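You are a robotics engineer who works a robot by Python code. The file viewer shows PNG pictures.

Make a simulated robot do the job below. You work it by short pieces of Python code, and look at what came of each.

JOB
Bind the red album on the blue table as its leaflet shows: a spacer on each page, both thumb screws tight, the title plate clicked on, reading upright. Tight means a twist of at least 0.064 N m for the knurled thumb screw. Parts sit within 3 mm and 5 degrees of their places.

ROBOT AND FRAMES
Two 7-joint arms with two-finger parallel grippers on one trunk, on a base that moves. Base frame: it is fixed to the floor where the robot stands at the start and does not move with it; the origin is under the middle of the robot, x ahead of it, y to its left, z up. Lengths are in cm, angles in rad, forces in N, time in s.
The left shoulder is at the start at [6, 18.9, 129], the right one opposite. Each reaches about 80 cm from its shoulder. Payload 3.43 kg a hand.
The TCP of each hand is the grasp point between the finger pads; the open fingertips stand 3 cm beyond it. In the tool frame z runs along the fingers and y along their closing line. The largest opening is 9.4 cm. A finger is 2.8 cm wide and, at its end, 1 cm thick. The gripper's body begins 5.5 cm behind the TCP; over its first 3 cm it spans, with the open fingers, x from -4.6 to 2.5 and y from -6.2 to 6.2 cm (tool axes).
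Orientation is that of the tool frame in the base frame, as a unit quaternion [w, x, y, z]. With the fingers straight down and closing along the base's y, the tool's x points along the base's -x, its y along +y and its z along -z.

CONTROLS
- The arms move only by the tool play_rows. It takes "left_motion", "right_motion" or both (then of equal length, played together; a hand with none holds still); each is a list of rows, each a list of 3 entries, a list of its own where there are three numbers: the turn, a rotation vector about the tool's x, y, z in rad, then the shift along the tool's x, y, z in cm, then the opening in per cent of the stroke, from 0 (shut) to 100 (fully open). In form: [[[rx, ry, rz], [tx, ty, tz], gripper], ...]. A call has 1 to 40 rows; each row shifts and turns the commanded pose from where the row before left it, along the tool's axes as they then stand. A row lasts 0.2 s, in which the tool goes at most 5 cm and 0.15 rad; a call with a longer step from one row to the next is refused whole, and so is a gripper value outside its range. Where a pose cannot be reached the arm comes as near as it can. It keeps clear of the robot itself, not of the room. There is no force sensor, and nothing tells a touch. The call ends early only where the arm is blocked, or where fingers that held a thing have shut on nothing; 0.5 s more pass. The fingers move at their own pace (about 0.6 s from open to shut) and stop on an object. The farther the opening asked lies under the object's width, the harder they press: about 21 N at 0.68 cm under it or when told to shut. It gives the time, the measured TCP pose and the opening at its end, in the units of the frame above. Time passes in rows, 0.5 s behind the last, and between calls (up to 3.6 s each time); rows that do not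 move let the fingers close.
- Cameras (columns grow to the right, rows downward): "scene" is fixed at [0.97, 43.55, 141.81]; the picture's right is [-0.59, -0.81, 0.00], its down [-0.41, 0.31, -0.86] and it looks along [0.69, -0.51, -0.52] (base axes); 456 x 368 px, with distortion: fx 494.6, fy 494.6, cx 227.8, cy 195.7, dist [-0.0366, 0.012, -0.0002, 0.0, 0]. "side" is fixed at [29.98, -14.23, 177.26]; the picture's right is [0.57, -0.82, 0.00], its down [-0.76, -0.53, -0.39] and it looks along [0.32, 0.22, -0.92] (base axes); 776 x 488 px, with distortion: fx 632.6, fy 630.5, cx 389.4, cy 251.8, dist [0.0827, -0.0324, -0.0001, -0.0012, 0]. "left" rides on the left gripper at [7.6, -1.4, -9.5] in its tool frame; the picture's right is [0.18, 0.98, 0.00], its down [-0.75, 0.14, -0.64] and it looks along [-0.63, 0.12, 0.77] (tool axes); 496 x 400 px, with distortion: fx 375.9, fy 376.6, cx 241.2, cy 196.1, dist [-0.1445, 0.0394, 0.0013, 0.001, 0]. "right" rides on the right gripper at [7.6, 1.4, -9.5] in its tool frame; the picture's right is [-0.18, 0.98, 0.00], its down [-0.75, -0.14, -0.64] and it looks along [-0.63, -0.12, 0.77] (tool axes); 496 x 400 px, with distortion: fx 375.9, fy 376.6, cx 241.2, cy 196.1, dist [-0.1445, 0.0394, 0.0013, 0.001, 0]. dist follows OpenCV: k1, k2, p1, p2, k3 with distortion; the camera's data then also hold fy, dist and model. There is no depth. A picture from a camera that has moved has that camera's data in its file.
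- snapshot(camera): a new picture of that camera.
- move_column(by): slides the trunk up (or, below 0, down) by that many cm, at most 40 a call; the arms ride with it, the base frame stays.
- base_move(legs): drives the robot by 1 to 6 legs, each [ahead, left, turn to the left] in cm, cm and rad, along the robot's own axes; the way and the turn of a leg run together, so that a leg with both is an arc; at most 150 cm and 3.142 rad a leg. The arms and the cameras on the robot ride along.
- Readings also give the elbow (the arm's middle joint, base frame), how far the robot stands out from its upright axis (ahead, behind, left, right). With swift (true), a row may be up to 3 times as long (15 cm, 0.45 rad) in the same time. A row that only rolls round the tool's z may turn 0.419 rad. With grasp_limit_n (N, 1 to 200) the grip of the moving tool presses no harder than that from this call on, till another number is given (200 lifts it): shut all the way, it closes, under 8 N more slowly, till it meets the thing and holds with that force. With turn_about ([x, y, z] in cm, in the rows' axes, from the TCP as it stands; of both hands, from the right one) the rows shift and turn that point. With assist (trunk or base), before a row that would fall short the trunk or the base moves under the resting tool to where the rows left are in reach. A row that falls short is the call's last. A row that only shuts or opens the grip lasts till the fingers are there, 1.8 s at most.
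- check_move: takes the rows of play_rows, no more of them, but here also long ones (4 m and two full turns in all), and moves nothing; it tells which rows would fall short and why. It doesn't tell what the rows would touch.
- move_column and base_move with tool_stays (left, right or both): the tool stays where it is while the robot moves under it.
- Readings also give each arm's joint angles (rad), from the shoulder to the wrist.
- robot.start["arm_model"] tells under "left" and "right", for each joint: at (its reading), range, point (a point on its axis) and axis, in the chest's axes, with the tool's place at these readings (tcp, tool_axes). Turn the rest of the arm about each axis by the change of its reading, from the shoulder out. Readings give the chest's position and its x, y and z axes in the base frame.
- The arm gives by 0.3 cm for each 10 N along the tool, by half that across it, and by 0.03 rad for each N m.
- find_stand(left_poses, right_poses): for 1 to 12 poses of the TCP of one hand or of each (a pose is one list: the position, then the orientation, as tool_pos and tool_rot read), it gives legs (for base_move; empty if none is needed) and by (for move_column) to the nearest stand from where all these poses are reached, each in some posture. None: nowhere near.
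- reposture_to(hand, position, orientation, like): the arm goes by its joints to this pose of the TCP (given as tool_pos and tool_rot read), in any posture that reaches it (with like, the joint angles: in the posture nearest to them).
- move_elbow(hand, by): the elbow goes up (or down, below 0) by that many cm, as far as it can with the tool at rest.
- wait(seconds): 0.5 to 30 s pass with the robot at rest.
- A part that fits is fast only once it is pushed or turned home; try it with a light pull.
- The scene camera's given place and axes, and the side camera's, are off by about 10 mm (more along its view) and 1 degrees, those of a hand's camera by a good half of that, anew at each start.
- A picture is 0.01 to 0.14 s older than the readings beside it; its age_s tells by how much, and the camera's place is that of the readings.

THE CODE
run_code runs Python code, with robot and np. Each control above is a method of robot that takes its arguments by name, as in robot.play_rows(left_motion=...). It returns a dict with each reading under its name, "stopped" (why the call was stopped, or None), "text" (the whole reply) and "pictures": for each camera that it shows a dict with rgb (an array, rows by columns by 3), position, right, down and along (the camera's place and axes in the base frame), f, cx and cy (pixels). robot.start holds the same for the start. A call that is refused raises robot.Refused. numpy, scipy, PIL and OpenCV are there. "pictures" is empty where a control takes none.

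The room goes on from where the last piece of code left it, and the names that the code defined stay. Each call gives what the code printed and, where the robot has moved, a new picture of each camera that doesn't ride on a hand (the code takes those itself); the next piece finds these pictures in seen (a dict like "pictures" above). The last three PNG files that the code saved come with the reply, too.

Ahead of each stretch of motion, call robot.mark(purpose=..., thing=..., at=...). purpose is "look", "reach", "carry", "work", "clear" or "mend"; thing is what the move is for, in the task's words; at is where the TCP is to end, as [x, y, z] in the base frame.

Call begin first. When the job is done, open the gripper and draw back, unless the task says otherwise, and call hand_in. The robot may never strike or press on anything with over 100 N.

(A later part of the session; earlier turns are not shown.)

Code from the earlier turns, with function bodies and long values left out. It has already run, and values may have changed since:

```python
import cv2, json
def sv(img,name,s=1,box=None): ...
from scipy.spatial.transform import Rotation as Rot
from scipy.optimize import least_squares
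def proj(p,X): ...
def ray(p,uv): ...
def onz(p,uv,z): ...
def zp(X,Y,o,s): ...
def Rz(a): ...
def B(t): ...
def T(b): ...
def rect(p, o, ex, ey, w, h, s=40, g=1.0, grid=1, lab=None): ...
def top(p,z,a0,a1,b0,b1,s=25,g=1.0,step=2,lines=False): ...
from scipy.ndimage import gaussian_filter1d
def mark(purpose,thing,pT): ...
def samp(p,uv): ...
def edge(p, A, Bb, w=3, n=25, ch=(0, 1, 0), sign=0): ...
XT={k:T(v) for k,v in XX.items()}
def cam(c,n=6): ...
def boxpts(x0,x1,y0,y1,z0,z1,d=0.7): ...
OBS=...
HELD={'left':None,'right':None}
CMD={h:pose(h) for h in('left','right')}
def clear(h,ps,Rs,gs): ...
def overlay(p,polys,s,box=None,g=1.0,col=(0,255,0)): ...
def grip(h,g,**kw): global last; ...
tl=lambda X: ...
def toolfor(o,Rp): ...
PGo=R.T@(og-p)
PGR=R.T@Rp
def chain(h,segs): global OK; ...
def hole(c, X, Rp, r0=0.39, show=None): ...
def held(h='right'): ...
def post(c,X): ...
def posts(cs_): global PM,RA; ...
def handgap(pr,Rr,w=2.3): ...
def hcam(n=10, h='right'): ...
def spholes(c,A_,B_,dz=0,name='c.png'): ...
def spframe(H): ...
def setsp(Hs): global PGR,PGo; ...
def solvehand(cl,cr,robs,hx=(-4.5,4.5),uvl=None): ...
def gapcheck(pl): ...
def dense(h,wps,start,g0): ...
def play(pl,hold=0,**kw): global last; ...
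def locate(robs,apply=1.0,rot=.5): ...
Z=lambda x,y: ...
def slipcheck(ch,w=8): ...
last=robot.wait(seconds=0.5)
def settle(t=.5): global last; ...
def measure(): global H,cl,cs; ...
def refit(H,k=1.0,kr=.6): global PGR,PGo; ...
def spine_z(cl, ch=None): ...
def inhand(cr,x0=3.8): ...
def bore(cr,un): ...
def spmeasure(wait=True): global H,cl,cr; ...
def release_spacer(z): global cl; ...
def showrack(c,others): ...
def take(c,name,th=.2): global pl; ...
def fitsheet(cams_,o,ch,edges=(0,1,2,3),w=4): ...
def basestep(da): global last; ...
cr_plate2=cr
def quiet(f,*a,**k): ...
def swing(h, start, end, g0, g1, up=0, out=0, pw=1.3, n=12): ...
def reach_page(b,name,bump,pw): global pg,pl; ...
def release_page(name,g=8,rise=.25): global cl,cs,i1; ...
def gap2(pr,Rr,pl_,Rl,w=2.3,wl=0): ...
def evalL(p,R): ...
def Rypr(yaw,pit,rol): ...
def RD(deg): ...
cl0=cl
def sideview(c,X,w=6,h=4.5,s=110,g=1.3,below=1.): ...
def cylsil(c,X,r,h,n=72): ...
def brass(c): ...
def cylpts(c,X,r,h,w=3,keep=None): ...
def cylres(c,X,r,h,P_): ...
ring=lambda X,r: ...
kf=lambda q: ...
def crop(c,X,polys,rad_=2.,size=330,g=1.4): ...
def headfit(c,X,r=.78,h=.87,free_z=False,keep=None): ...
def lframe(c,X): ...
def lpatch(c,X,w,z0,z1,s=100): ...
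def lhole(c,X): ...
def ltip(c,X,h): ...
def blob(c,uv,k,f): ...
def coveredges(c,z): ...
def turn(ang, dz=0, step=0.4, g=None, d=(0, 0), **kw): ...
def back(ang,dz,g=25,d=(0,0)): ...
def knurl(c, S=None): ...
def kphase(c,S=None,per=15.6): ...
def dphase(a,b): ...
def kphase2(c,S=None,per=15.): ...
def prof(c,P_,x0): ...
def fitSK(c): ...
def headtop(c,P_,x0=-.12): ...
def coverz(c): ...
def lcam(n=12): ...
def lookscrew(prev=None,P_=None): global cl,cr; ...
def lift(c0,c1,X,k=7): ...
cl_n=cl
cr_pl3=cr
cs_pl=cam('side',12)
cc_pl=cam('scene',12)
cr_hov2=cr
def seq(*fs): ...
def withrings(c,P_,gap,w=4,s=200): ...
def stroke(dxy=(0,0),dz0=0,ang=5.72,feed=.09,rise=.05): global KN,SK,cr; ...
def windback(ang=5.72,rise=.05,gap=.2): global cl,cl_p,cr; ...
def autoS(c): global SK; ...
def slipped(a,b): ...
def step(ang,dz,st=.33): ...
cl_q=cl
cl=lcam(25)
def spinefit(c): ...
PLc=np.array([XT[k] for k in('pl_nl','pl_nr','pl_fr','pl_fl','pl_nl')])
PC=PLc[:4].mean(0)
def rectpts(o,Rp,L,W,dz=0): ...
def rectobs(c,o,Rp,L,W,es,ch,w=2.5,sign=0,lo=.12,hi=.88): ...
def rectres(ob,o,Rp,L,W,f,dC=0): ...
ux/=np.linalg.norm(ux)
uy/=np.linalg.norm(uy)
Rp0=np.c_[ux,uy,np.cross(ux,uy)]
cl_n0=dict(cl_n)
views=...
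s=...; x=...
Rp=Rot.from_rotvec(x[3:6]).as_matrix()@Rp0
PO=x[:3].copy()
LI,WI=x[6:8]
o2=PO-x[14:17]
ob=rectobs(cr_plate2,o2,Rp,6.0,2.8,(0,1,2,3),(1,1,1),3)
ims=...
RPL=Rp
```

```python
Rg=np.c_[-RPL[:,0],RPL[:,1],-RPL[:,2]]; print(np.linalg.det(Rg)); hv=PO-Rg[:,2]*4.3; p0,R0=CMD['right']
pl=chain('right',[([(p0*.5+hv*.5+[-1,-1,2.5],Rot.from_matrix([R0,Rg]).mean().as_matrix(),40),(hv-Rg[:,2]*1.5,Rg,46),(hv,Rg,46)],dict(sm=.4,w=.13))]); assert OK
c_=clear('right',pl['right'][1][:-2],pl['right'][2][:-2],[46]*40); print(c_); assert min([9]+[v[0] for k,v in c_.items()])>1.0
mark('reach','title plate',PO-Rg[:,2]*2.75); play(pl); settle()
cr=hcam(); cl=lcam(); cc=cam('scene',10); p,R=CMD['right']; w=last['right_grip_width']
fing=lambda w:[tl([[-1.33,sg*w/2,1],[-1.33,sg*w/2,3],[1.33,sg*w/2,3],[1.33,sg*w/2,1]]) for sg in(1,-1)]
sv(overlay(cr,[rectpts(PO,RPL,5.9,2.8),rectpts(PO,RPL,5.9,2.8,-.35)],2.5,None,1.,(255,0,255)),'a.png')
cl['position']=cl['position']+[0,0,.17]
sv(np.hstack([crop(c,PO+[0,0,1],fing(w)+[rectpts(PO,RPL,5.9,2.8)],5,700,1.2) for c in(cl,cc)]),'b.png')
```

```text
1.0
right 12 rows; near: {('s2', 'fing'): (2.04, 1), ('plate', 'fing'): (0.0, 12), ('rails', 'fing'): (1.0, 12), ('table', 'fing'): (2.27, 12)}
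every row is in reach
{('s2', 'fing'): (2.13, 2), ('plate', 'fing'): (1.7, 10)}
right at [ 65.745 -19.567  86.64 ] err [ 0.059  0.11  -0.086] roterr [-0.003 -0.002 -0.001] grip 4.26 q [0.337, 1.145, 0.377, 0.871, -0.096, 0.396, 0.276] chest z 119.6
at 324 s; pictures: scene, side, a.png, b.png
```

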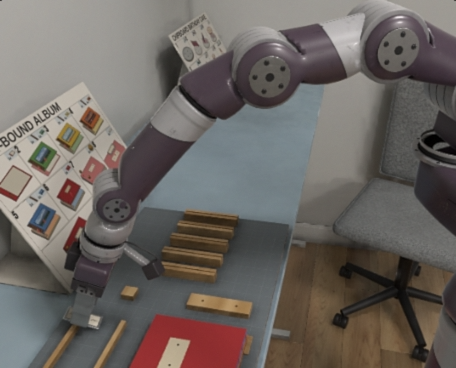

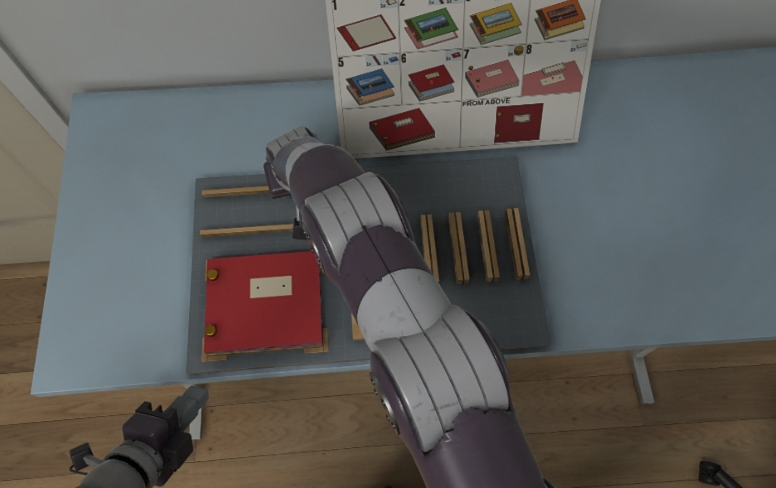

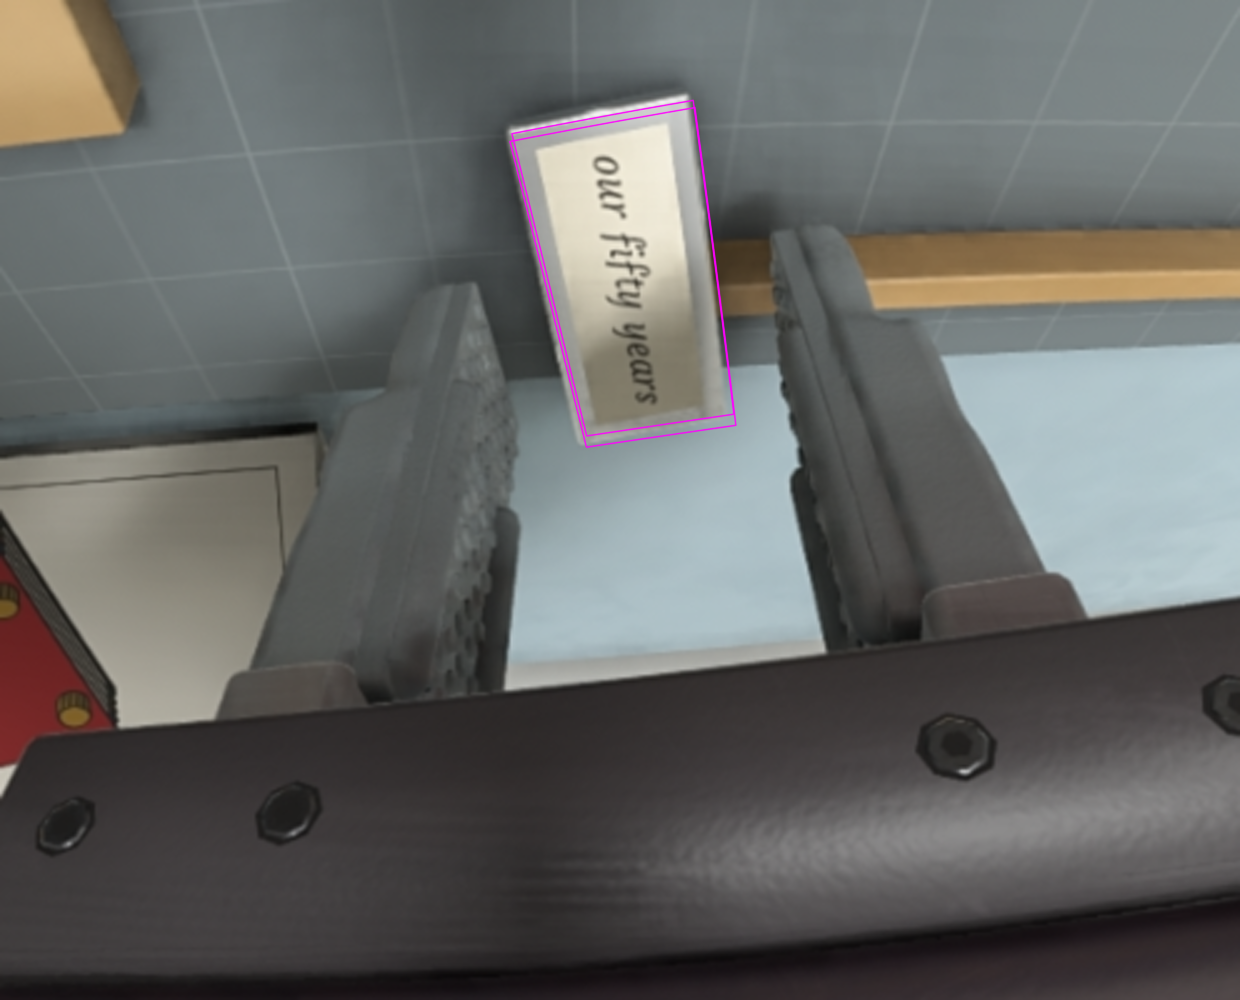

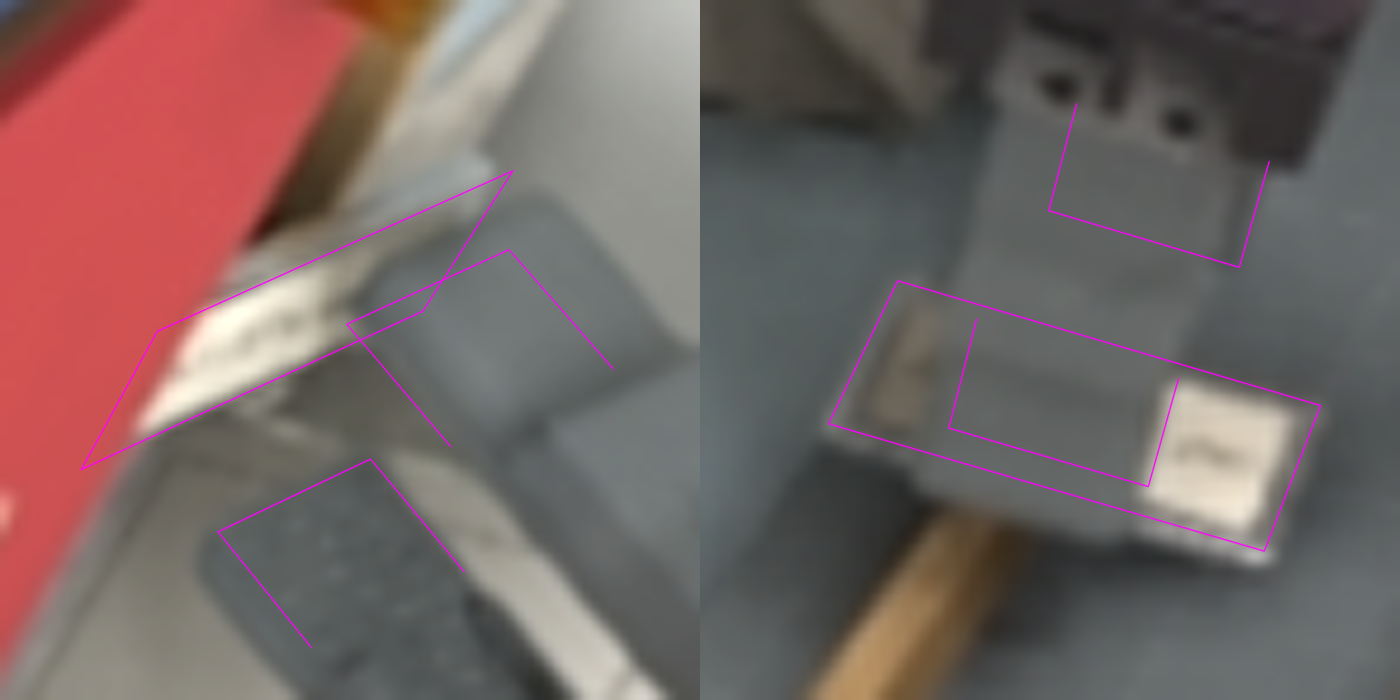

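```python
cr_ph=cr
def fitplate(c,o,Rp,L,W,depth=None,es=(0,1,2,3),free=False,rs=.03):
    p,R=CMD['right']; x=np.r_[o,0,0,0,L,W]
    for it in range(3):
        ob=rectobs(c,x[:3],Rot.from_rotvec(x[3:6]).as_matrix()@Rp,x[6],x[7],es,(1,0,-1),w=4 if it==0 else 2)
        def f(y):
            r=[rectres(ob,y[:3],Rot.from_rotvec(y[3:6]).as_matrix()@Rp,y[6],y[7],376)/.5,y[3:6]/rs,(y[6:]-[L,W])/(1 if free else .001)]
            if depth is not None: r.append([((y[:3]-p)@R[:,2]-depth)/.01])
            return np.concatenate(r)
        s=least_squares(f,x,loss='soft_l1',f_scale=1); x=s.x
    Rn=Rot.from_rotvec(x[3:6]).as_matrix()@Rp
    print('plate in tool',(x[:3]-p)@R,'turn',Rot.from_matrix(R.T@Rn@np.diag([-1,1,-1.])).as_rotvec(),'size',x[6:],'res',np.median(np.abs(s.fun))*.5); return x[:3],Rn,x[6:]
o1,R1,(LI,WI)=fitplate(cr,PO,RPL,5.2,2.08,4.3,free=True)
ob=rectobs(cr,o1,R1,5.9,2.8,(0,2),(1,1,1),2); print('outer',least_squares(lambda y:rectres(ob,o1+R1@[0,y[1],0],R1,5.9,y[0],376),[2.8,0]).x)
# mat grid: pitch at z 81.1
im=top(cr,81.1,60,70,-32,-8,50,1.2,2,False); sv(im,'b.png')
for px in((800,246),(800,277),(900,274),(1200,268),(900,236),(1200,230),(900,308),(1200,298)):
    print(px,[T(onz(cr,zp(*px,(0,0),2.5),z)).round(2) for z in(81.1,82.1,82.3)])
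sv(np.hstack([overlay(cr,[],9,(195,28,290,75),1.),overlay(cr,[rectpts(o1,R1,LI,WI),rectpts(o1,R1,LI+.7,WI+.7),rectpts(o1,R1,LI+.7,WI+.7,-.4)],9,(195,28,290,75),1.,(255,0,255))]),'a.png')
```

```text
plate in tool [-0.028 -0.075  4.3  ] turn [0.075 0.021 0.017] size [5.64  2.013] res 0.08812232526112662
outer [ 2.785 -0.004]
(800, 246) [array([ 67.75, -15.98,  81.1 ]), array([ 66.73, -16.39,  82.1 ]), array([ 66.53, -16.47,  82.3 ])]
(800, 277) [array([ 68.58, -15.83,  81.1 ]), array([ 67.5 , -16.24,  82.1 ]), array([ 67.28, -16.33,  82.3 ])]
(900, 274) [array([ 68.63, -13.81,  81.1 ]), array([ 67.54, -14.39,  82.1 ]), array([ 67.32, -14.5 ,  82.3 ])]
(1200, 268) [array([68.75, -7.08, 81.1 ]), array([67.65, -8.21, 82.1 ]), array([67.43, -8.44, 82.3 ])]
(900, 236) [array([ 67.59, -14.09,  81.1 ]), array([ 66.59, -14.65,  82.1 ]), array([ 66.39, -14.76,  82.3 ])]
(1200, 230) [array([67.64, -7.73, 81.1 ]), array([66.63, -8.81, 82.1 ]), array([66.43, -9.03, 82.3 ])]
(900, 308) [array([ 69.64, -13.52,  81.1 ]), array([ 68.47, -14.13,  82.1 ]), array([ 68.23, -14.25,  82.3 ])]
(1200, 298) [array([69.71, -6.51, 81.1 ]), array([68.53, -7.69, 82.1 ]), array([68.3 , -7.93, 82.3 ])]
at 324 s; pictures: b.png, a.png
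```

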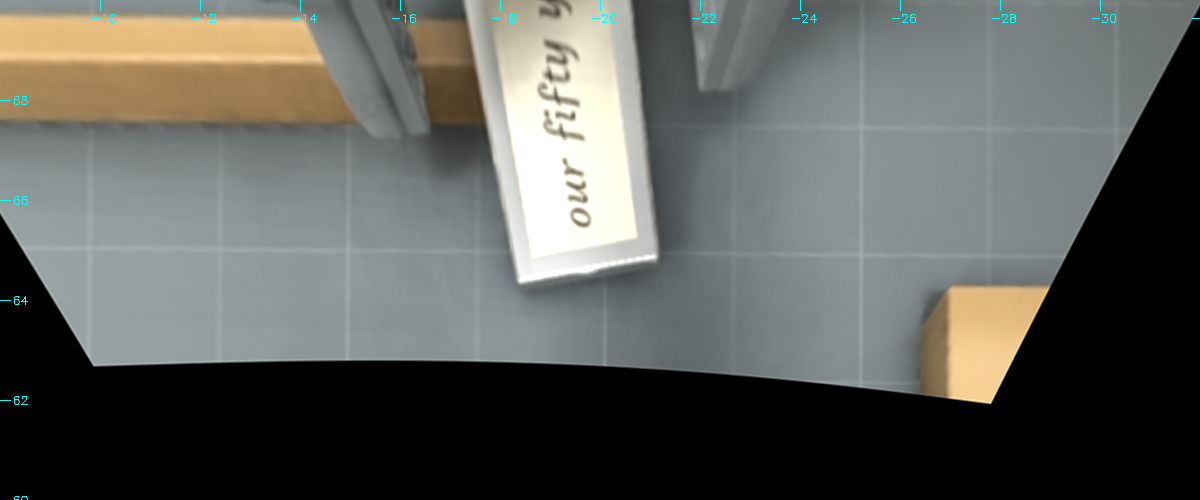

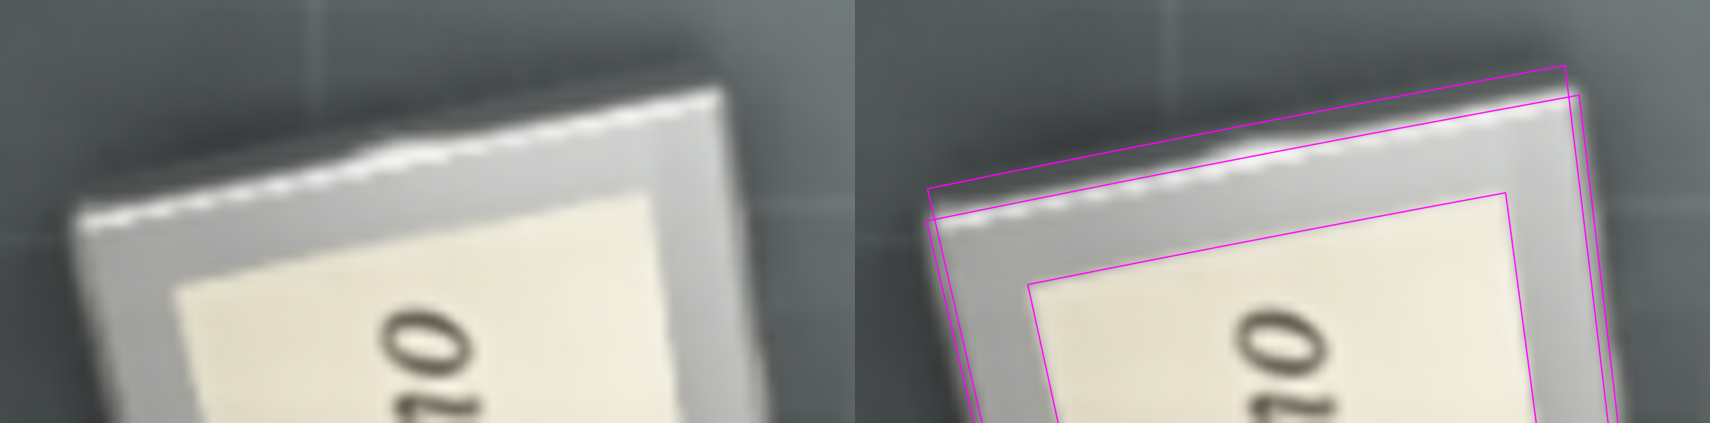

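```python
def labelobs(c,o,Rp,L,W,es,w):
    q=rectpts(o,Rp,L,W); ob=[]; uc=proj(c,B(o))[0]
    for i in es:
        i,l,h=(i,.12,.88) if np.isscalar(i) else i
        uv=proj(c,B(np.linspace(q[i]+(q[i+1]-q[i])*l,q[i]+(q[i+1]-q[i])*h,15))); t=uv[-1]-uv[0]; n=np.array([-t[1],t[0]])/np.linalg.norm(t); n*=np.sign(n@(uv.mean(0)-uc))
        s=np.arange(-w-1,w+1.01,.1); v=samp(c,uv[:,None]+s[None,:,None]*n); y=(v[...,0]-v[...,2])/(v[...,0]+v[...,2]+5); y=np.clip(y,-.01,None)
        g=-gaussian_filter1d(y,6,axis=1,order=1); g[:,:10]=0; g[:,-10:]=0
        ob+=[(T(c['position']),T(ray(c,u)),i) for u in uv+s[g.argmax(1)][:,None]*n]
    return ob
def fitplate(c,o,Rp,L,W,depth=None,es=(0,1,2,3),free=False,rs=.03,w0=3):
    p,R=CMD['right']; x=np.r_[o,0,0,0,L,W]
    for it in range(3):
        ob=labelobs(c,x[:3],Rot.from_rotvec(x[3:6]).as_matrix()@Rp,x[6],x[7],es,w0 if it==0 else 1.5)
        def f(y):
            r=[rectres(ob,y[:3],Rot.from_rotvec(y[3:6]).as_matrix()@Rp,y[6],y[7],376)/.5,y[3:6]/rs,(y[6:]-[L,W])/(1 if free else .001)]
            if depth is not None: r.append([((y[:3]-p)@R[:,2]-depth)/.01])
            return np.concatenate(r)
        s=least_squares(f,x,loss='soft_l1',f_scale=1); x=s.x
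    Rn=Rot.from_rotvec(x[3:6]).as_matrix()@Rp
    print('plate in tool',(x[:3]-p)@R,'turn',Rot.from_matrix(R.T@Rn@np.diag([-1,1,-1.])).as_rotvec(),'size',x[6:],'res',np.median(np.abs(s.fun))*.5); return x[:3],Rn,x[6:]
o1,R1,(LI,WI)=fitplate(cr,PO+RPL@[-.12,-.06,0],RPL,5.2,2.04,4.3,free=True); print(o1,R1)
sv(overlay(cr,[rectpts(o1,R1,LI,WI),rectpts(o1,R1,LI+.78,WI+.78),rectpts(o1,R1,LI+.78,WI+.78,-.4)],6,(190,25,310,190),1.1,(255,0,255)),'a.png')
print('corners of underside',rectpts(o1,R1,6,2.8,-.4)[:4]); print('rail edge under top face',[(np.array([67.42,b,82.2])-o1)@R1[:,2] for b in(-17.8,-16.5)])
```

```text
plate in tool [ 0.141 -0.067  4.3  ] turn [0.07  0.059 0.016] size [5.403 2.04 ] res 0.11626428848151743
[ 66.981 -19.36   82.635] [[ 0.947 -0.149 -0.285]
 [ 0.15   0.989 -0.016]
 [ 0.284 -0.028  0.958]]
corners of underside [[ 64.047 -18.421  81.359]
 [ 69.728 -17.519  83.066]
 [ 70.144 -20.287  83.144]
 [ 64.463 -21.189  81.437]]
rail edge under top face [np.float64(-0.5668744416377164), np.float64(-0.5875362426286378)]
at 324 s; pictures: a.png
```

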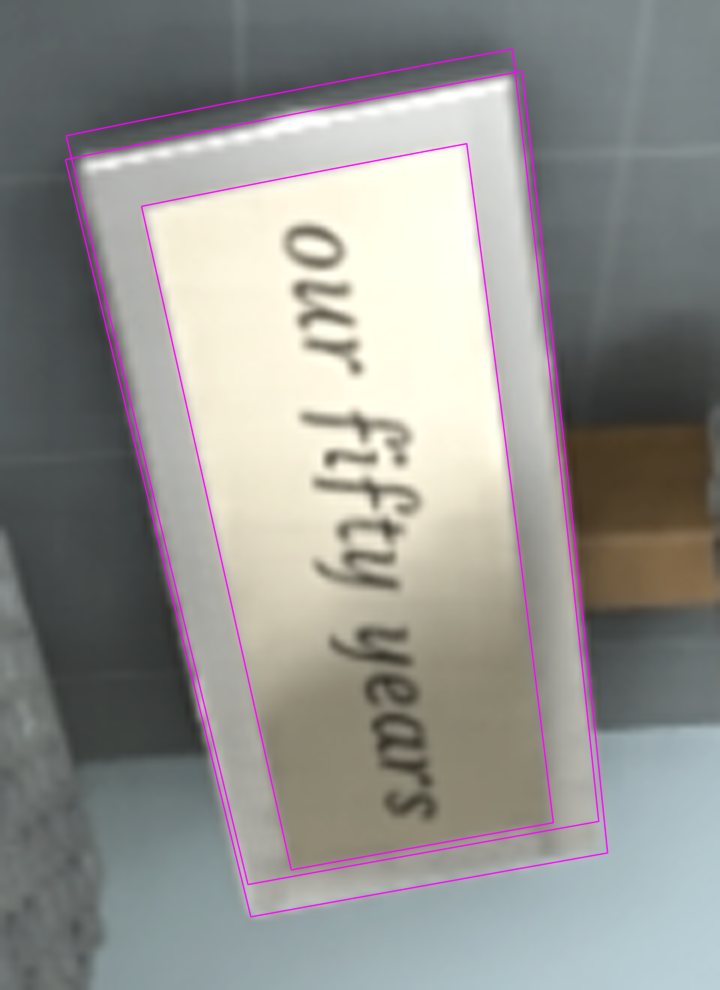

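```python
n_=np.array([-.29,-.008,.957]); n_/=np.linalg.norm(n_); ux=R1[:,0]-n_*(n_@R1[:,0]); ux/=np.linalg.norm(ux); RPL=np.c_[ux,np.cross(n_,ux),n_]; PO=o1
Rg=RPL@np.diag([-1,1,-1.]); pg=PO+n_*2.68
pl=chain('right',[([(pg+n_*.8,Rg,42),(pg,Rg,38)],dict(n=4,sm=0))]); assert OK; play(pl)
cr=hcam(); o2,R2,_=fitplate(cr,PO,RPL,LI,WI); cl=lcam(); cl['position']=cl['position']+[0,0,.17]; cc=cam('scene',10); p,R=CMD['right']
sv(overlay(cr,[rectpts(o2,R2,LI,WI)],5,(160,20,350,220),1.1,(255,0,255)),'a.png')
sv(np.hstack([sideview(c,PO,8,6,100,1.3,2) for c in(cl,cc)]),'b.png')
```

```text
right 4 rows; near: {('table', 'fing'): (0.78, 4), ('rails', 'fing'): (-0.67, 4), ('plate', 'fing'): (-0.39, 4)}
every row is in reach
right at [ 66.315 -19.439  85.27 ] err [ 0.112 -0.057  0.07 ] roterr [ 0.003 -0.007  0.   ] grip 3.57 q [0.312, 1.286, 0.288, 0.737, -0.201, 0.555, 0.405] chest z 119.6
plate in tool [0.055 0.045 2.854] turn [ 0.009 -0.007  0.   ] size [5.403 2.04 ] res 0.09640154928181685
at 325 s; pictures: scene, side, a.png, b.png
```

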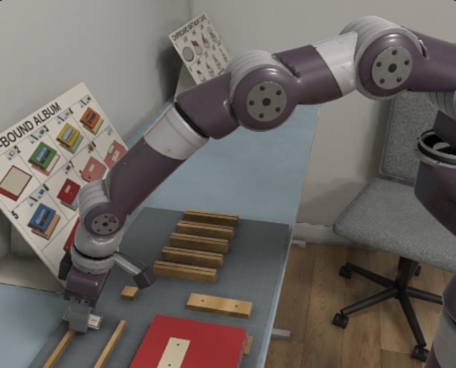

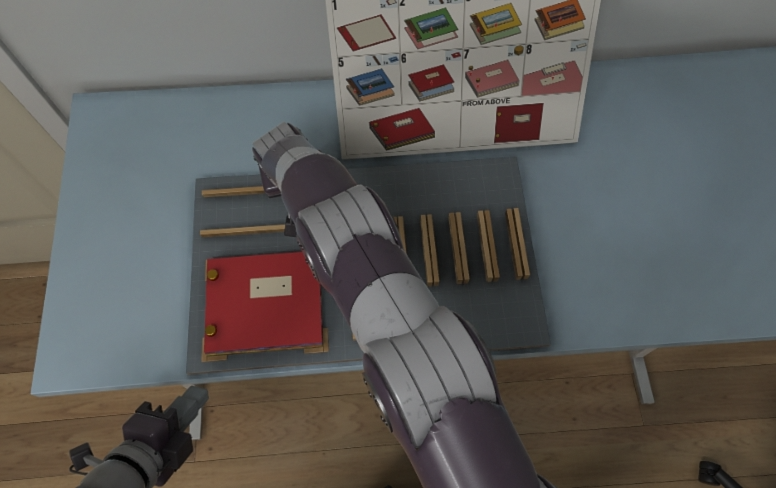

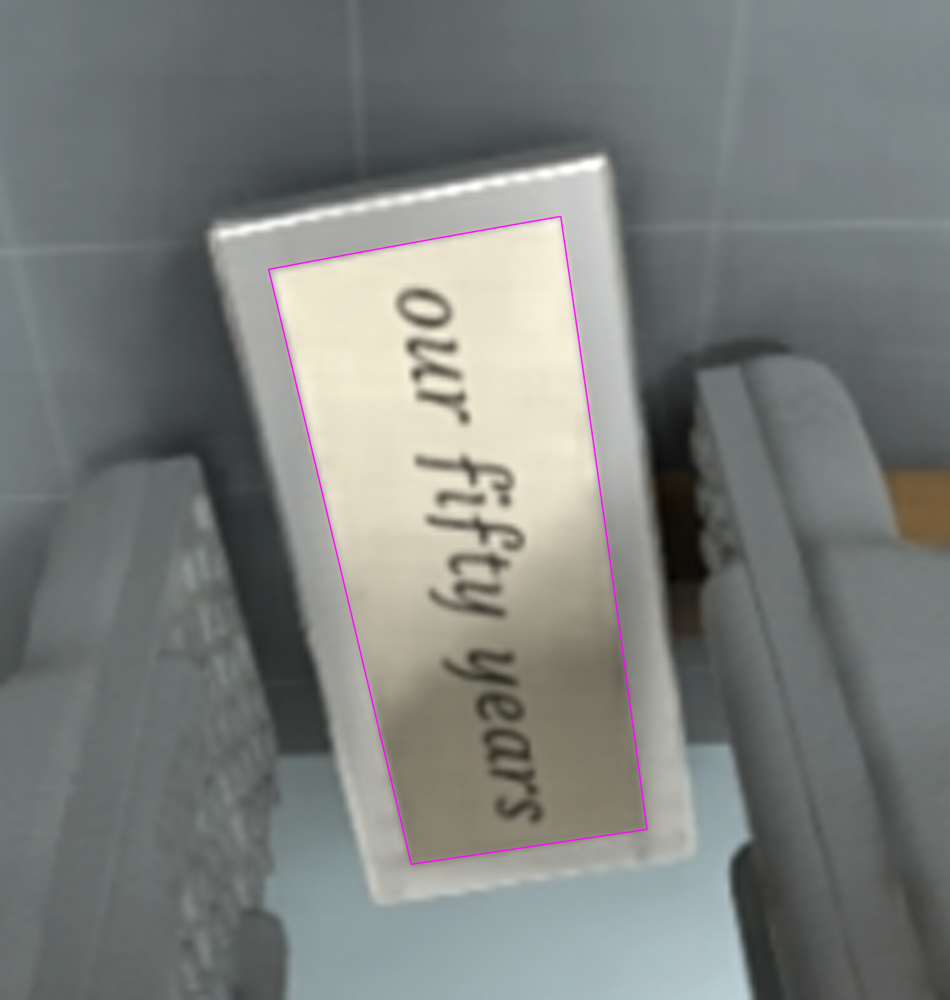

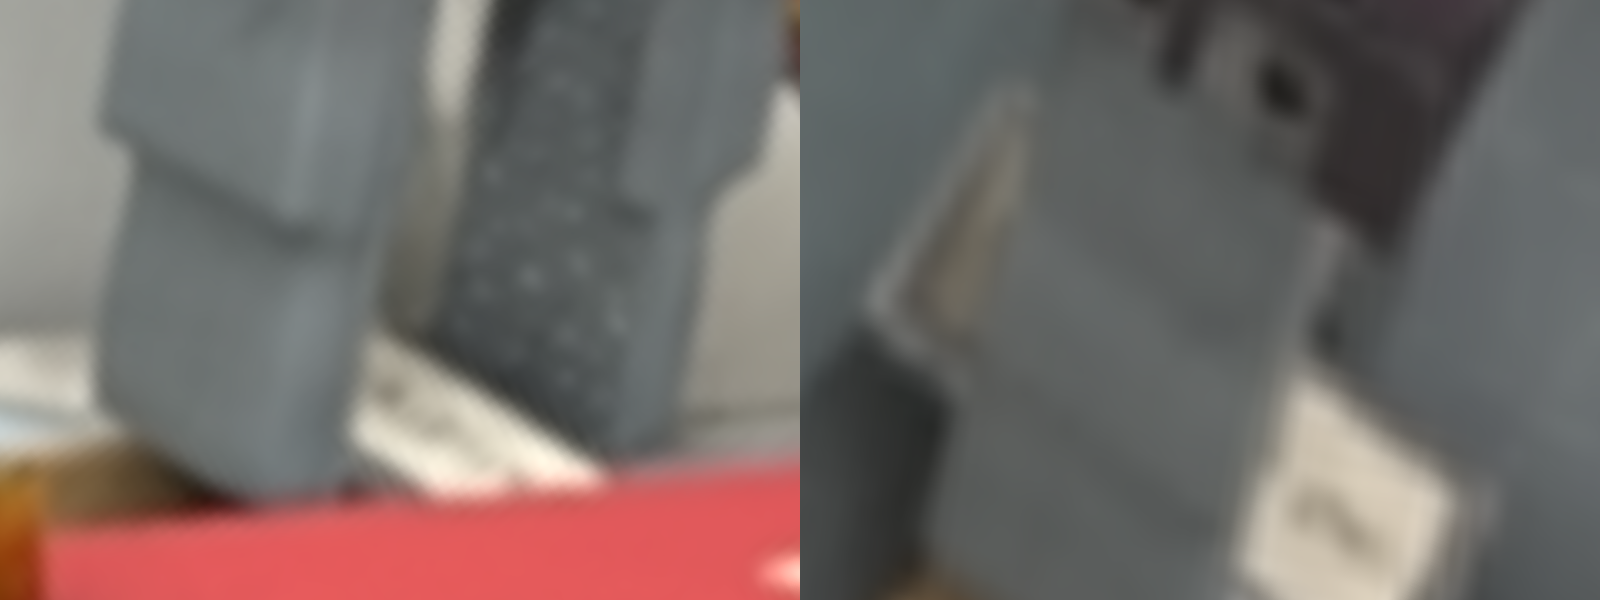

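```python
pg=pg+Rg@[.04,.04,.17]
pl=chain('right',[([(pg,Rg,34)],dict(n=2,ease=False))]); assert OK; play(pl)
cr=hcam(); o2,R2,_=fitplate(cr,o2,R2,LI,WI); dz=(o2-pg)@Rg[:,2]; assert 2.52<dz<2.8
grip('right',0); cr=hcam(); o2,R2,_=fitplate(cr,o2,R2,LI,WI,es=((0,.05,.3),1,2,3))
sv(overlay(cr,[rectpts(o2,R2,LI,WI)],5,(160,20,350,220),1.1,(255,0,255)),'a.png')
```

```text
right 2 rows; near: {('table', 'fing'): (0.61, 2), ('rails', 'fing'): (-0.84, 2), ('plate', 'fing'): (-0.61, 2)}
every row is in reach
right at [ 66.415 -19.301  85.18 ] err [0.206 0.046 0.156] roterr [ 0.003 -0.009 -0.002] grip 3.15 q [0.312, 1.295, 0.283, 0.73, -0.199, 0.559, 0.401] chest z 119.76
plate in tool [ 0.117 -0.046  2.798] turn [ 0.015 -0.002  0.002] size [5.403 2.04 ] res 0.09691179898878237
None
right at [ 66.424 -19.244  85.19 ] err [0.214 0.103 0.166] roterr [-0.003 -0.     0.   ] grip 2.68 q [0.311, 1.302, 0.276, 0.723, -0.201, 0.574, 0.401] chest z 119.75
plate in tool [ 0.166 -0.006  2.718] turn [ 0.001  0.011 -0.   ] size [5.403 2.04 ] res 0.09436875420327613
at 327 s; pictures: scene, side, a.png
```

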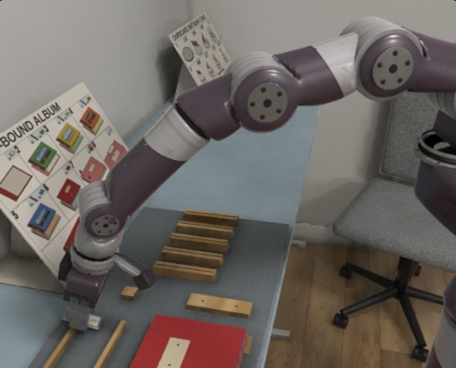

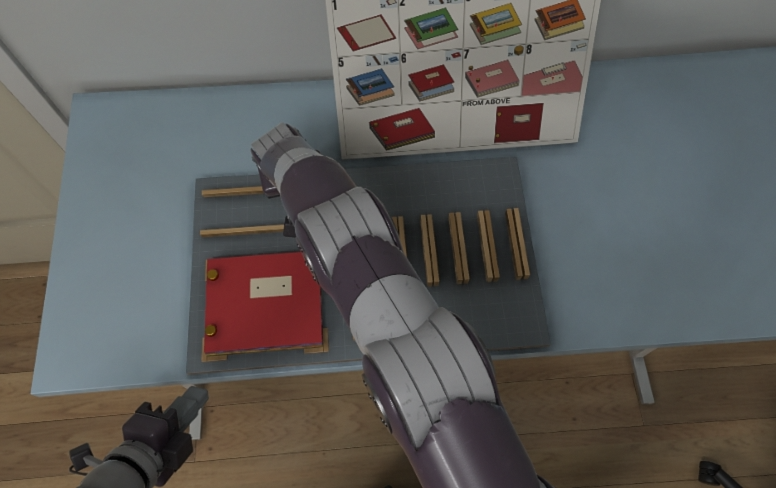

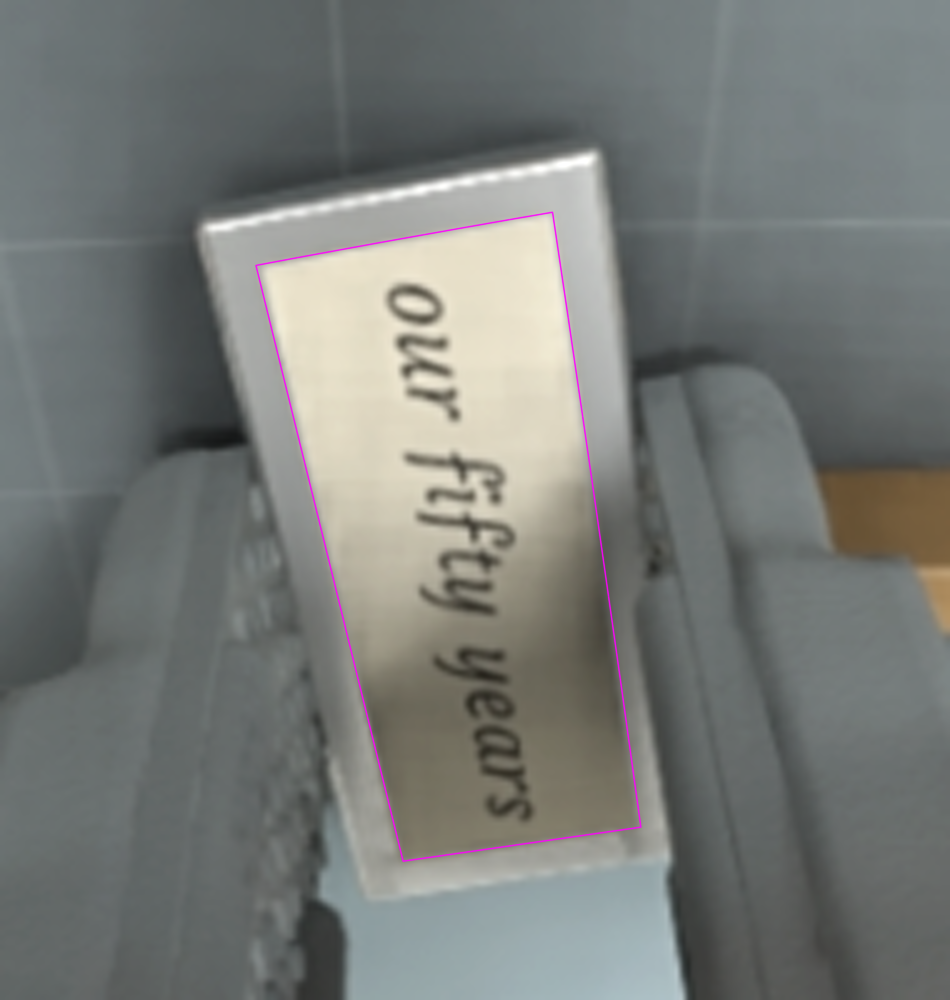

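```python
ES=((0,.05,.3),1,2,3)
def setplate(o,Rp):
    global PGo,PGR
    p,R=CMD['right']; PGo=R.T@(o-p); PGR=R.T@Rp; HELD['right']=boxpts(-3.1,3.1,-1.4,1.4,-.75,0)@PGR.T+PGo
setplate(o2,R2); OBS.pop('plate'); OBS['rails']=(67.4,68.6,-20.5,-2.3,80,82.2); OBS['rail1']=(60,61.2,-20.6,-2.3,80,82.2)
cs=cam('side',12); show=[]
for k in('peg_l','peg_r'): XT[k]=T(onz(cs,hole(cs,XT[k],np.eye(3),.2,show)[0],83.66)); print(k,XT[k])
LC=(XT['peg_l']+XT['peg_r'])/2; d=XT['peg_r']-XT['peg_l']; RLB=Rz(np.arctan2(d[1],d[0]))
ph,Rh=toolfor(LC+[-.08,-.05,1.9],RLB); mark('carry','title plate',toolfor(LC+[0,0,.4],RLB)[0])
pl=chain('right',[([(pg+[-.4,0,2.2],Rg,0)],dict(n=3))]); assert OK; play(pl)
cr=hcam(); o3,R3,_=fitplate(cr,*held(),LI,WI,es=ES); assert np.linalg.norm(o3-held()[0])<.15
p0,R0=CMD['right']
pl=chain('right',[([(p0*.55+ph*.45+[0,0,2],Rot.from_matrix([R0,Rh]).mean([.55,.45]).as_matrix(),0),(ph+[0,0,.8],Rh,0),(ph,Rh,0)],dict(sm=.4,w=.13))]); assert OK; assert gapcheck(pl)>2
c_=clear('right',*pl['right'][1:],[30]*40); assert min([9]+[v[0] for k,v in c_.items()])>.9
play(pl); settle()
cr=hcam(); cl=lcam(); o3,R3,_=fitplate(cr,*held(),LI,WI,es=ES)
sv(overlay(cr,[rectpts(o3,R3,LI,WI),XT['peg_l'],XT['peg_r'],rectpts(LC,RLB,6.5,3.3)],2.5,None,1.,(255,0,255)),'a.png')
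sv(sideview(cl,LC,10,5,130,1.2,1.2),'b.png')
```

```text
peg_l [ 49.334 -12.167  83.66 ]
peg_r [ 49.317 -16.176  83.66 ]
right 3 rows; near: {('table', 'fing'): (0.91, 1), ('rails', 'fing'): (0.37, 1), ('table', 'held'): (-0.01, 1), ('rails', 'held'): (-0.03, 1), ('rail1', 'held'): (2.32, 2)}
every row is in reach
right at [ 66.16  -19.377  87.18 ] err [ 0.35  -0.03  -0.044] roterr [-0.004 -0.002  0.001] grip 2.68 q [0.311, 1.216, 0.305, 0.785, -0.208, 0.567, 0.408] chest z 119.68
plate in tool [ 0.175 -0.003  2.701] turn [-0.003  0.013 -0.001] size [5.403 2.04 ] res 0.09590817188318632
right 15 rows; near: {('rails', 'fing'): (2.47, 1), ('table', 'held'): (2.01, 1), ('rails', 'held'): (1.99, 1), ('rail1', 'held'): (1.54, 2), ('album', 'held'): (1.09, 15), ('album', 'fing'): (1.54, 15)}
every row is in reach
gap to left hand 15.295262722753408
right at [ 49.163 -14.187  88.29 ] err [-0.086  0.171  0.01 ] roterr [-0.006 -0.001  0.   ] grip 2.68 q [0.108, 0.848, 0.576, 1.108, -0.026, 0.614, 2.199] chest z 119.68
plate in tool [0.134 0.001 2.734] turn [ 0.017 -0.005  0.003] size [5.403 2.04 ] res 0.10619993864792557
at 332 s; pictures: scene, side, a.png, b.png
```

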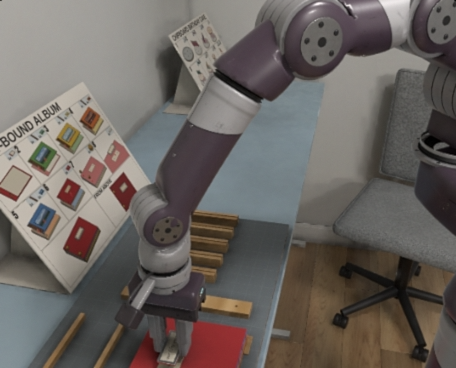

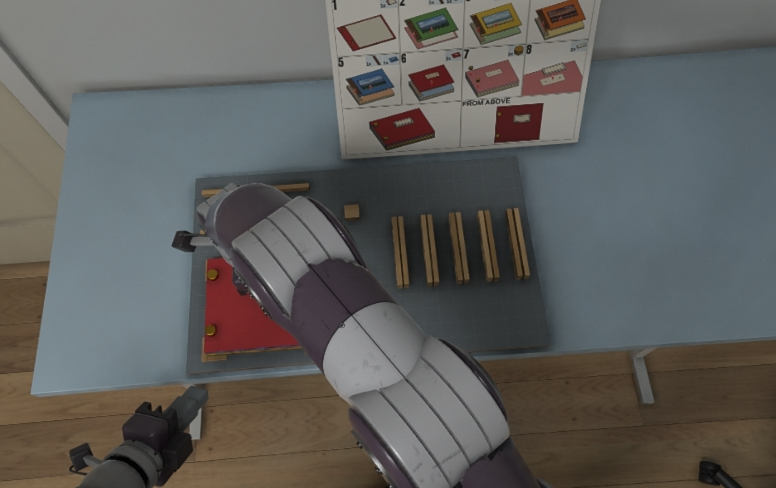

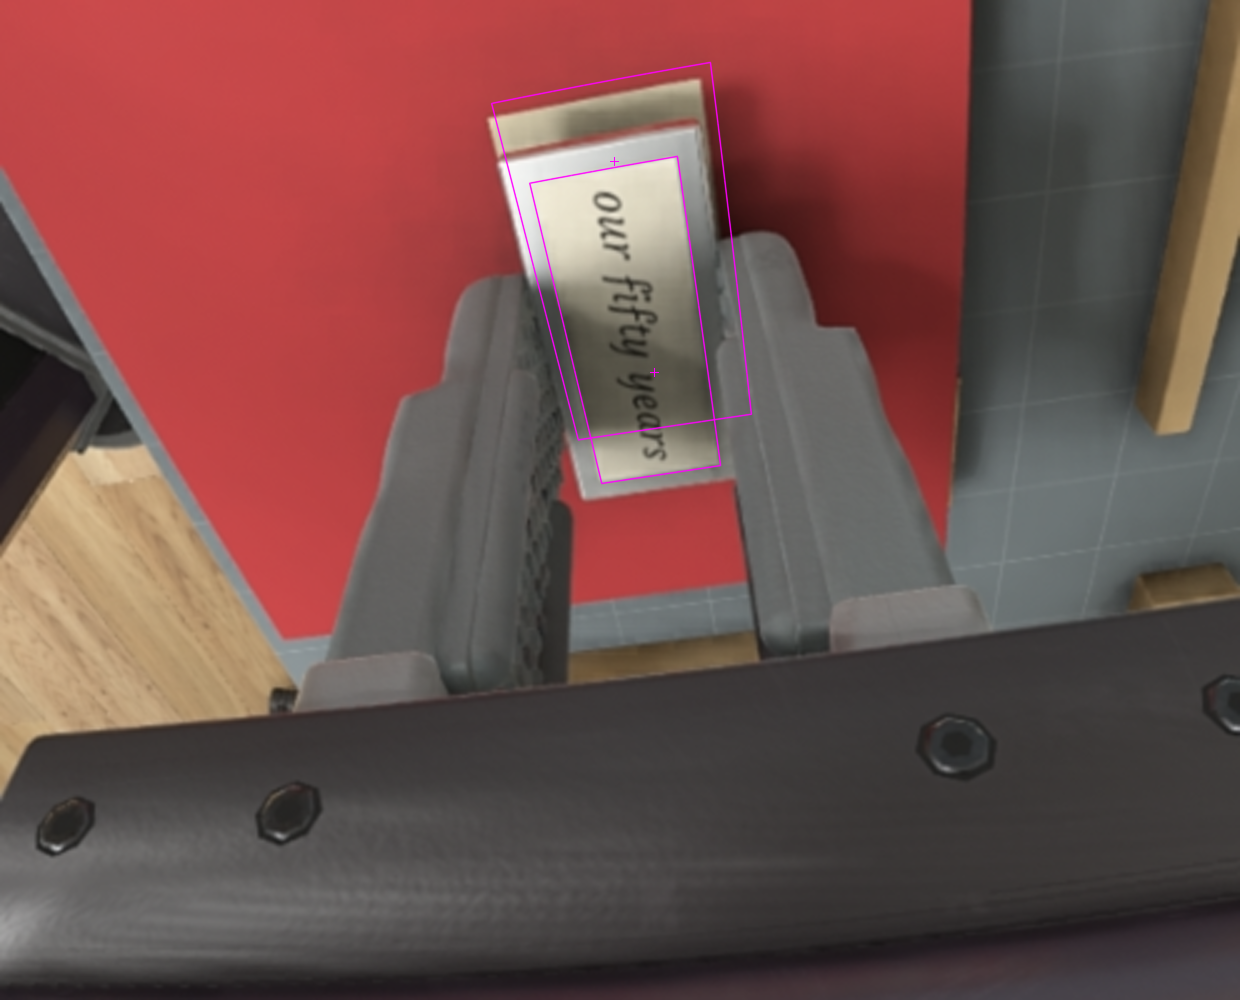

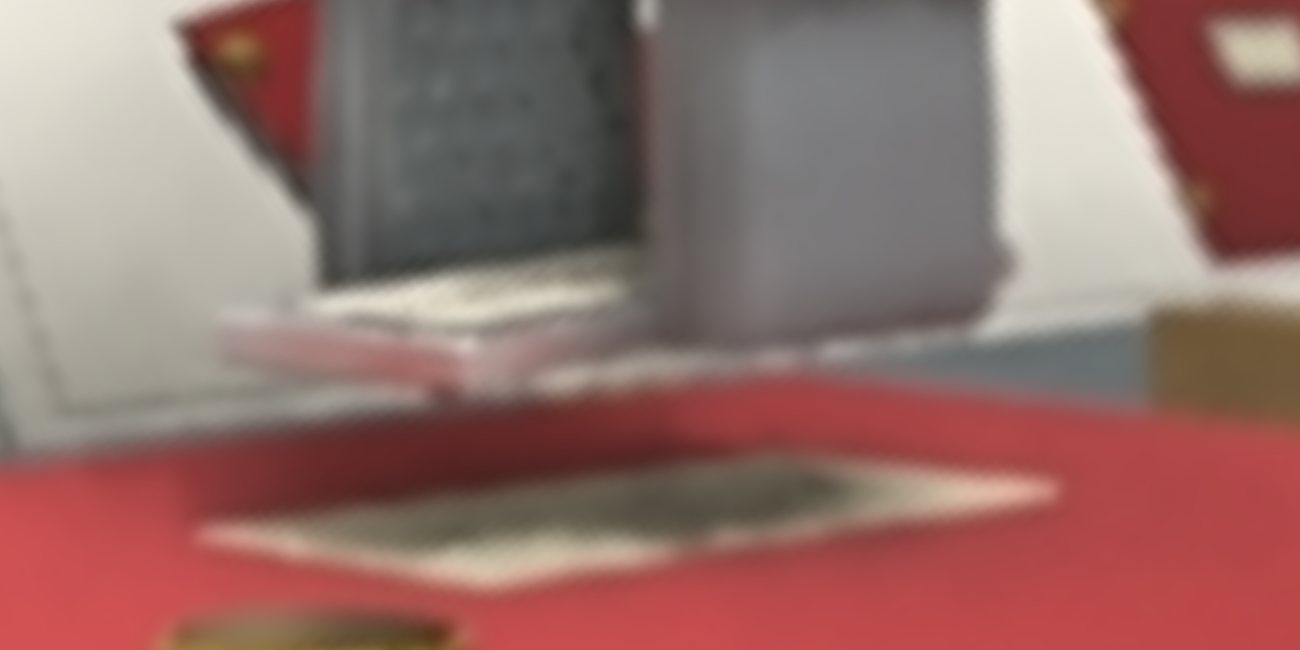

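```python
cr_r=cr; cl_r=cl
# cover's geometry about the peg holes, from the earlier close picture (scale: holes 4.0 cm apart)
c=cr_hov2; U=[hole(c,np.array(X),np.eye(3),.2)[0] for X in([49.2,-12.3,83.72],[49.2,-16.32,83.72])]
def geom(c,z,U,segs):
    Hh=np.array([T(onz(c,u,z)) for u in U]); o=Hh.mean(0); d=Hh[1]-Hh[0]; Rl=Rz(np.arctan2(d[1],d[0])); out={}
    for k,(A_,B_,ax,ch) in segs.items():
        uv,_=edge(c,o+Rl@[*A_,0],o+Rl@[*B_,0],2.5,25,ch); X=(np.array([T(onz(c,u,z)) for u in uv])-o)@Rl
        out[k]=(round(float(np.median(X[:,ax])),3),round(float(np.polyfit(X[:,1-ax],X[:,ax],1)[0]),4))
    return round(float(np.linalg.norm(d)),3),out
G_=(0,1,0); RG=(1,-1,0)
patch=dict(pl=((-3.2,-1.2),(-3.2,1.2),0,G_),pr=((3.2,-1.2),(3.2,1.2),0,G_),pt=((-2.8,1.6),(2.8,1.6),1,G_),pb=((-2.8,-1.6),(2.8,-1.6),1,G_))
print(geom(c,83.77,U,{**patch,'top':((-6,5.5),(2,5.5),1,RG)}))
Us=[proj(cs,B(XT[k]))[0] for k in('peg_l','peg_r')]
print(geom(cs,83.66,Us,{**patch,'top':((-6,5.5),(4,5.5),1,(1,0,0)),'bot':((-6,-9.6),(6,-9.6),1,(1,0,0)),'fore':((7.55,-8),(7.55,0),0,(1,0,0)),'spine':((-10,-5),(-10,0),0,RG)}))
c=cr; o=LC+[-.13,-.2,0]
for z in(83.6,83.7,83.8):
    Ur=[proj(c,B(o+RLB@[x,0,.04]))[0] for x in(-2,2)]
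    print(z,geom(c,z,Ur,dict(pl=patch['pl'],pt=((-3.1,1.6),(-2.6,1.6),1,G_),pb=((-3.1,-1.6),(-2.75,-1.6),1,G_),top=((-3,5.5),(2,5.5),1,(1,0,0)),bot=((-1,-9.6),(6,-9.6),1,RG),fore=((7.55,-1.5),(7.55,.3),0,RG))))
ex=lframe(cl,LC); print(ex)
def onside(c,X0,X,w,h,s,below):
    ex=lframe(c,X0); C_=T(c['position']); nrm=np.cross(ex,[0,0,1.]); Y=C_+(X-C_)*(((X0-C_)@nrm)/((X-C_)@nrm))[:,None]
    return np.c_[((Y-X0)@ex+w/2)*s,(h-below-(Y[:,2]-X0[2]))*s]
def sidepolys(c,X0,polys,w=10,h=4,s=150,below=1.,g=1.25):
    im=sideview(c,X0,w,h,s,g,below).copy()
    for X in polys: cv2.polylines(im,[np.round(onside(c,X0,X,w,h,s,below)*8).astype(np.int32)],False,(0,255,255),1,cv2.LINE_AA,3)
    return im
def regpatch(c):
    d=np.array([0,-.13])
    for it in range(3):
        ob=rectobs(c,LC+ex*d[0]+[0,0,d[1]],RLB,6.4,3.2,((2,.03,.97),3,(0,.02,.2),(1,.6,.95)),(-.6,1,0),2)
        d=least_squares(lambda y:rectres(ob,LC+ex*y[0]+[0,0,y[1]],RLB,6.4,3.2,376),d,loss='soft_l1',f_scale=.3).x
    return d
dP=regpatch(cl); print('patch in left view',dP,regpatch(cl_q))
off=ex*dP[0]+[0,0,dP[1]]; o_,R_=held()
sv(sidepolys(cl,LC,[rectpts(LC+off,RLB,6.4,3.2)]+[rectpts(LC+off+[0,0,1.9],RLB,6.1,2.8,dz) for dz in(0,-.4)]),'b.png')
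```

```text
(4.004, {'pl': (-3.206, -0.0004), 'pr': (3.207, -0.0059), 'pt': (1.617, 0.0004), 'pb': (-1.614, 0.0004), 'top': (5.602, 0.0011)})
(4.009, {'pl': (-3.215, -0.0041), 'pr': (3.247, 0.007), 'pt': (1.634, -0.0), 'pb': (-1.633, 0.0019), 'top': (5.588, 0.0061), 'bot': (-9.569, 0.0068), 'fore': (7.642, -0.0171), 'spine': (-9.955, -0.0011)})
83.6 (4.028, {'pl': (-3.276, -0.0054), 'pt': (1.611, 0.0017), 'pb': (-1.643, -0.0098), 'top': (5.604, 0.0039), 'bot': (-9.666, 0.0065), 'fore': (7.558, -0.0014)})
83.7 (4.0, {'pl': (-3.253, -0.0054), 'pt': (1.6, 0.0035), 'pb': (-1.631, -0.0061), 'top': (5.592, 0.0029), 'bot': (-9.6, 0.0064), 'fore': (7.502, -0.0007)})
83.8 (3.972, {'pl': (-3.23, -0.0043), 'pt': (1.589, 0.0026), 'pb': (-1.619, -0.0032), 'top': (5.558, 0.0029), 'bot': (-9.531, 0.0059), 'fore': (7.454, -0.0013)})
[-0.707 -0.707  0.   ]
patch in left view [ 0.064 -0.156] [-0.037 -0.156]
at 332 s; pictures: b.png
```

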